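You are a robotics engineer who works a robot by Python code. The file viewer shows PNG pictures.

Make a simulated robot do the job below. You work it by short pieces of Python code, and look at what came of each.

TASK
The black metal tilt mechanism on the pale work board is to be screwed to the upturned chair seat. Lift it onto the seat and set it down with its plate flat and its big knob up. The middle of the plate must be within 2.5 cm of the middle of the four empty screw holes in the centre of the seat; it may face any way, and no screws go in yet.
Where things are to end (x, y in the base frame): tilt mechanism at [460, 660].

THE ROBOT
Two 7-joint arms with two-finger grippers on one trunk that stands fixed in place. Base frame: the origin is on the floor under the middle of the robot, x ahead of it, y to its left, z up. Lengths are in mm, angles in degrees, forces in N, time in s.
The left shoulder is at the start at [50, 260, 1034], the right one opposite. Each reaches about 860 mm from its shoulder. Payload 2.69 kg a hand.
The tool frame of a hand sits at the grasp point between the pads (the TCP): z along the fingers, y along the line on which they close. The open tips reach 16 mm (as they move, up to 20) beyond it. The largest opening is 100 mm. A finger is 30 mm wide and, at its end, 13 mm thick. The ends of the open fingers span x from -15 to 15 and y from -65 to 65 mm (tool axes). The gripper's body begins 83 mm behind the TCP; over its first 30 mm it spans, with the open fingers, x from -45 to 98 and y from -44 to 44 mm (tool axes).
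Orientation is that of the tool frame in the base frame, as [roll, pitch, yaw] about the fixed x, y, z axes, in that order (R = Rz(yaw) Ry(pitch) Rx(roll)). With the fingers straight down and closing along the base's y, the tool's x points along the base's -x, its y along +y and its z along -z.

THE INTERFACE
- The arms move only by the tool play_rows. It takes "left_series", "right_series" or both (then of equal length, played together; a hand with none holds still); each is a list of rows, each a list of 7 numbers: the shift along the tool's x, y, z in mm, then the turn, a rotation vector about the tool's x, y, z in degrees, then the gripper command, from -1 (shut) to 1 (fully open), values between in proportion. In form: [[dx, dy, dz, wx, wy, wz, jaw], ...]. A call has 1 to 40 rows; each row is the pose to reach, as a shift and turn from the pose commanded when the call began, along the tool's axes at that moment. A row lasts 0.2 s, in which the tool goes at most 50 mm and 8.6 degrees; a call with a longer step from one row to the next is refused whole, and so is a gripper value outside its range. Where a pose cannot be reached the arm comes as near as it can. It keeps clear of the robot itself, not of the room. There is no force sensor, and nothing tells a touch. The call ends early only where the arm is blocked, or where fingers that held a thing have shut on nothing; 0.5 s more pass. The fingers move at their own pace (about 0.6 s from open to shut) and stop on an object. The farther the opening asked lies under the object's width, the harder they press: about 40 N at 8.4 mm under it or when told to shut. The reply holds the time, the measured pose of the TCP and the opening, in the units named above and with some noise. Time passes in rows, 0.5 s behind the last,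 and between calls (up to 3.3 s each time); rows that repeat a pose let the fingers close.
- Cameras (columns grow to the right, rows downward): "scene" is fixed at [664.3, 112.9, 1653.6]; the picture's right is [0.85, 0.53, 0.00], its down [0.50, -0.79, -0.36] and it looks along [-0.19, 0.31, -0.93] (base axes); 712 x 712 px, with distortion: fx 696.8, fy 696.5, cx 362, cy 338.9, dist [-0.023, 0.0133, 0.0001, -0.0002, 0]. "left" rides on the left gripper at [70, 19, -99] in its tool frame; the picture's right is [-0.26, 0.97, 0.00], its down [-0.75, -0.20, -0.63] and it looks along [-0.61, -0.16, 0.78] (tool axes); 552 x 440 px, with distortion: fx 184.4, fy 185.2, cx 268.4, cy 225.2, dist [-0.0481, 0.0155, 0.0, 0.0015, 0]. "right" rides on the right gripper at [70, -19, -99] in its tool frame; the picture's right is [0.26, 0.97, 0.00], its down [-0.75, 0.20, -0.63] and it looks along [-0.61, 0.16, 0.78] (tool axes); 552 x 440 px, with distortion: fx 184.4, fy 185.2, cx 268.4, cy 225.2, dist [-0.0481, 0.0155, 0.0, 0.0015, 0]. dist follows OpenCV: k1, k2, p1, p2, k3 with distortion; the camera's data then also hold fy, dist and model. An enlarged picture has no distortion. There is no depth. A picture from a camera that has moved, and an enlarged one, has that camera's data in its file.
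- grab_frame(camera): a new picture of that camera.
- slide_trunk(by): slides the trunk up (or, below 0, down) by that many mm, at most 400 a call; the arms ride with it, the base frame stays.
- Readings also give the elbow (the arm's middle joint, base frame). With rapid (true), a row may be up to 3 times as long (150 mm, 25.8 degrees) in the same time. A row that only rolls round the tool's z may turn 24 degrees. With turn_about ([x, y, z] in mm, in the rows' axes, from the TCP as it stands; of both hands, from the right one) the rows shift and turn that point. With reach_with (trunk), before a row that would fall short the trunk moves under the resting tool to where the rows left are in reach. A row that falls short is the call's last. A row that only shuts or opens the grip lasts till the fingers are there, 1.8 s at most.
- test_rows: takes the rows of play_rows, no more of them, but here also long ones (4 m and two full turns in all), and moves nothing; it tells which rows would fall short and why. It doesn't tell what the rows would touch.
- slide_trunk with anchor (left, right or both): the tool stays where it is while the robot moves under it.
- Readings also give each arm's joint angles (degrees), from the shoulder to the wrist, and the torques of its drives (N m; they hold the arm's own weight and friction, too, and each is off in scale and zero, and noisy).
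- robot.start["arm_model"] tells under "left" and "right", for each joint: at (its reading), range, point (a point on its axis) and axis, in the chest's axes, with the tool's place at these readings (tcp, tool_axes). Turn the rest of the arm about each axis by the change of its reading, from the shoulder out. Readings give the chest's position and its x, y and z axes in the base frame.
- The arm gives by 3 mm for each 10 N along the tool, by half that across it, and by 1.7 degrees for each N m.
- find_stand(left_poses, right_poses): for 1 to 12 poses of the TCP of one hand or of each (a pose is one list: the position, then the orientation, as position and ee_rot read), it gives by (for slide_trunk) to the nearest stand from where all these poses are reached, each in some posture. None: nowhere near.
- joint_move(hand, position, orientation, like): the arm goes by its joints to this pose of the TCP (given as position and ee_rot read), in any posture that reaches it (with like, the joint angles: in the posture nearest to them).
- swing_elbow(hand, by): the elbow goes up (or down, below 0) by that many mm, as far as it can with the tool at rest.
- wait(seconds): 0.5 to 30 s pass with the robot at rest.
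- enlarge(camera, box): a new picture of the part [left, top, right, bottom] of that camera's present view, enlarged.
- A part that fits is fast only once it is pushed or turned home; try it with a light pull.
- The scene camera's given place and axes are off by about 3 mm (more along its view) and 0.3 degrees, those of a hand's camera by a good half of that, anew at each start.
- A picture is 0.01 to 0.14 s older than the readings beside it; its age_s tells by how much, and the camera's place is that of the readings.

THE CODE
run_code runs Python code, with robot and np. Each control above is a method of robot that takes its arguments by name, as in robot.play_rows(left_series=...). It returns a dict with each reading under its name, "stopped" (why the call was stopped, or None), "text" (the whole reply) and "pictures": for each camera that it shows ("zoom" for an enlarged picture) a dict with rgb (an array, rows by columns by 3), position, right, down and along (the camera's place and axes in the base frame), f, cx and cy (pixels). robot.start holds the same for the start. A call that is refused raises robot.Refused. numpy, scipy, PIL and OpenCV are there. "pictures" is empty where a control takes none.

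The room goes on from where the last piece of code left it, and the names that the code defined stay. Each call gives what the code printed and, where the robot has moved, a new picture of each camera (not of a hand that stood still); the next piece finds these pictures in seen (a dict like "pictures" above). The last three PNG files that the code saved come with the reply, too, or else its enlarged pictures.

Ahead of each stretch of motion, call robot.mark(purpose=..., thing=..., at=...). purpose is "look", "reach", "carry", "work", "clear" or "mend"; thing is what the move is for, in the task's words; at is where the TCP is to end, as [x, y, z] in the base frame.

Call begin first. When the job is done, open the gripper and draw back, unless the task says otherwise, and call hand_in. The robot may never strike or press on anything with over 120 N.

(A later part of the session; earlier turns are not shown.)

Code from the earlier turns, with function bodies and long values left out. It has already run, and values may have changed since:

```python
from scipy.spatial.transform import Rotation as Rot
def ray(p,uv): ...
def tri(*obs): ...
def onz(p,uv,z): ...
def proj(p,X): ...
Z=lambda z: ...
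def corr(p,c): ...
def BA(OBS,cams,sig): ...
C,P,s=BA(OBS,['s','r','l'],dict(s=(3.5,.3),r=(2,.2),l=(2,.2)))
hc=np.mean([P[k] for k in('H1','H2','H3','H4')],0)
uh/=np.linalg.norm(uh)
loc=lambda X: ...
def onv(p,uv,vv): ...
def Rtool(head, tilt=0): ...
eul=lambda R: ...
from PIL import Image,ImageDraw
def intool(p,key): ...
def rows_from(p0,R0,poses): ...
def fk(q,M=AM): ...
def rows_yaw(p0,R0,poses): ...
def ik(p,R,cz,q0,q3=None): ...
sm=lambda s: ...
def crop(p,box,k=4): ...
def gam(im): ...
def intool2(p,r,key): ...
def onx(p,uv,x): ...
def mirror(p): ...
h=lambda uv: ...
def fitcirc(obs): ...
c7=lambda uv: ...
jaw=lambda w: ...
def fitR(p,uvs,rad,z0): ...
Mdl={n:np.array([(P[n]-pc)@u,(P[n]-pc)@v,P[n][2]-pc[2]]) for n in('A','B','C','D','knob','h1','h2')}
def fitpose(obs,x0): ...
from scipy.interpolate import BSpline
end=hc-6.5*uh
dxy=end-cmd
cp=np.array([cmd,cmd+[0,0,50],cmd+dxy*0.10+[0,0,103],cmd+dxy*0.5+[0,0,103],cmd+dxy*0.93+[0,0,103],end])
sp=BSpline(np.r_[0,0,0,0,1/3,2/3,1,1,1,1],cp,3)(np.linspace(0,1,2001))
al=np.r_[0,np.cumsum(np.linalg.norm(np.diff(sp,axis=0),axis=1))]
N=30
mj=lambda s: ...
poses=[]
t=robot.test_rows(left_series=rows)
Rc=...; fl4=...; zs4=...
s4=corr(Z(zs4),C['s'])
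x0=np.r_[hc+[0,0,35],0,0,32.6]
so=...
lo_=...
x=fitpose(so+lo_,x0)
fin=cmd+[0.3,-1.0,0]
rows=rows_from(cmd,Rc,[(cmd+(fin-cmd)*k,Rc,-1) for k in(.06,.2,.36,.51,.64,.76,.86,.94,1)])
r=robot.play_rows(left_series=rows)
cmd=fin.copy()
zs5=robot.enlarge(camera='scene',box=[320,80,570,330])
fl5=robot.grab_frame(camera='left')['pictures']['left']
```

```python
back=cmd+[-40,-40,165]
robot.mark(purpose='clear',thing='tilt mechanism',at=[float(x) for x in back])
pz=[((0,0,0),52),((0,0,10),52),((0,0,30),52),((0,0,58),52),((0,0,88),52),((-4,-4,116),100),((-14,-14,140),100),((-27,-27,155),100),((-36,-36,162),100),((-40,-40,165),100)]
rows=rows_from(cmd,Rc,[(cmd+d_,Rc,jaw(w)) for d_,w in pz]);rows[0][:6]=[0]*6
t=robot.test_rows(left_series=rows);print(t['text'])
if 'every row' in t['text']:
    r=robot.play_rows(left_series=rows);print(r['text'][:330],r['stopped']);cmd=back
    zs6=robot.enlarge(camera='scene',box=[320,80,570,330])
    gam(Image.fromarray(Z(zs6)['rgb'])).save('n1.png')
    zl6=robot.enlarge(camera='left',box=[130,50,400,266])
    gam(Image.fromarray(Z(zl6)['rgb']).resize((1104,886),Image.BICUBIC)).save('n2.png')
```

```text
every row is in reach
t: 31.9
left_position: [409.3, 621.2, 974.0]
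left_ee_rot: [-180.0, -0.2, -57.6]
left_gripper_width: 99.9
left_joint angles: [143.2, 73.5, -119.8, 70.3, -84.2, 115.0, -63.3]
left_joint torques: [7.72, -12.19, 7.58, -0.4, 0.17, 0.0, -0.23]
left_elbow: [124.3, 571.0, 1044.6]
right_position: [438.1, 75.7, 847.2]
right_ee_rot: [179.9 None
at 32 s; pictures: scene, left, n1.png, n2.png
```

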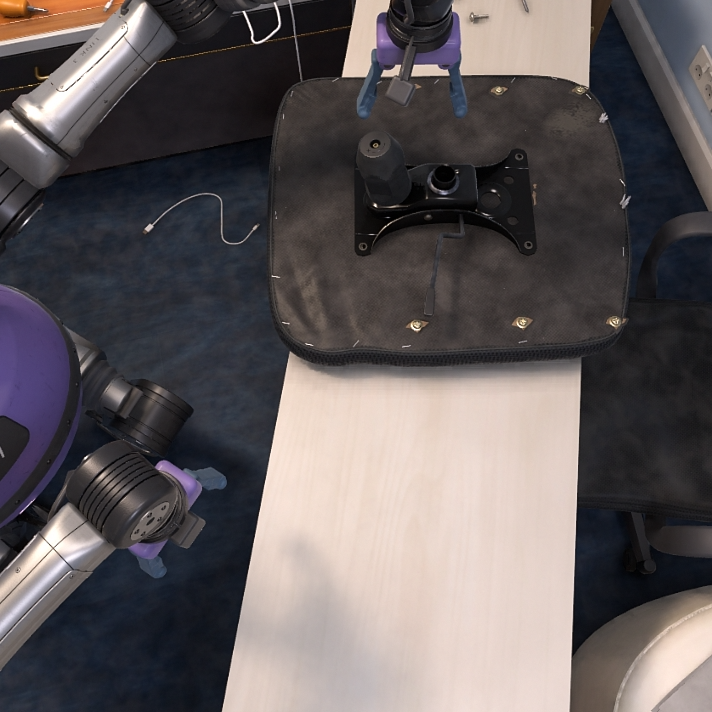

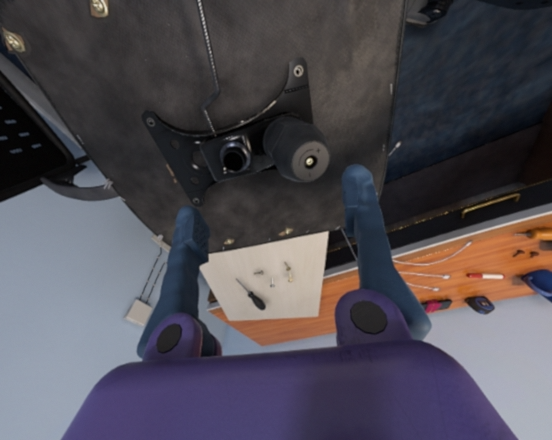

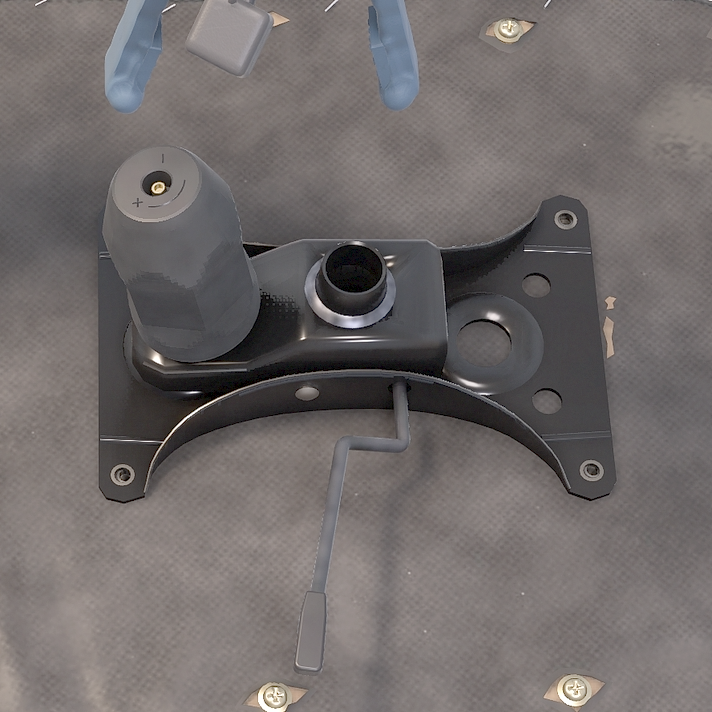

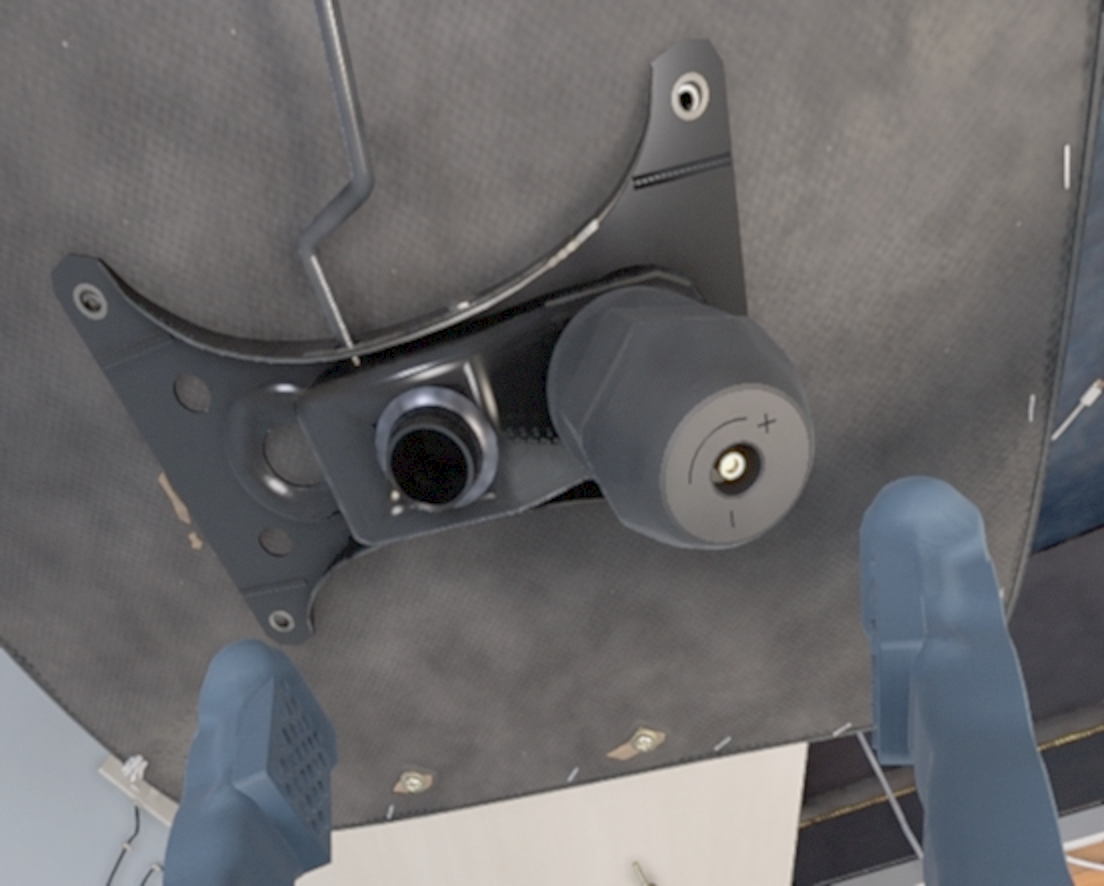

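```python
s6_=corr(Z(zs6),C['s']);l6=Z(zl6)
so=[(s6_,'B',(122.5,475)),(s6_,'C',(565.5,219)),(s6_,'D',(591.5,470)),(s6_,'knob',(158.5,187)),(s6_,'h1',(536,285)),(s6_,'h2',(547,401))]
lo_=[(l6,'B',h((690,96))),(l6,'D',h((90,300))),(l6,'C',h((281,621))),(l6,'knob',h((732,465))),(l6,'h1',h((275,541))),(l6,'h2',h((192,393)))]
for o in (so,lo_):
    x=fitpose(o,np.r_[hc,0,0,32.6]);print('off holes',np.linalg.norm(x[:2]-hc[:2]).round(1),'off [460,660]',np.linalg.norm(x[:2]-[460,660]).round(1))
```

```text
pose [456.04 663.28 739.38   0.15   0.19  32.48] maxres 0.6 z {'A': np.float64(740.3), 'B': np.float64(739.2), 'C': np.float64(738.8), 'D': np.float64(739.3)}
off holes 2.7 off [460,660] 5.1
pose [455.7  661.97 736.95  -0.05   0.27  32.36] maxres 0.3 z {'A': np.float64(737.8), 'B': np.float64(737.2), 'C': np.float64(735.9), 'D': np.float64(736.9)}
off holes 4.1 off [460,660] 4.7
at 32 s; pictures: none, as the robot has not moved
```

Request:
hand_in()

```text
Handed in.
```

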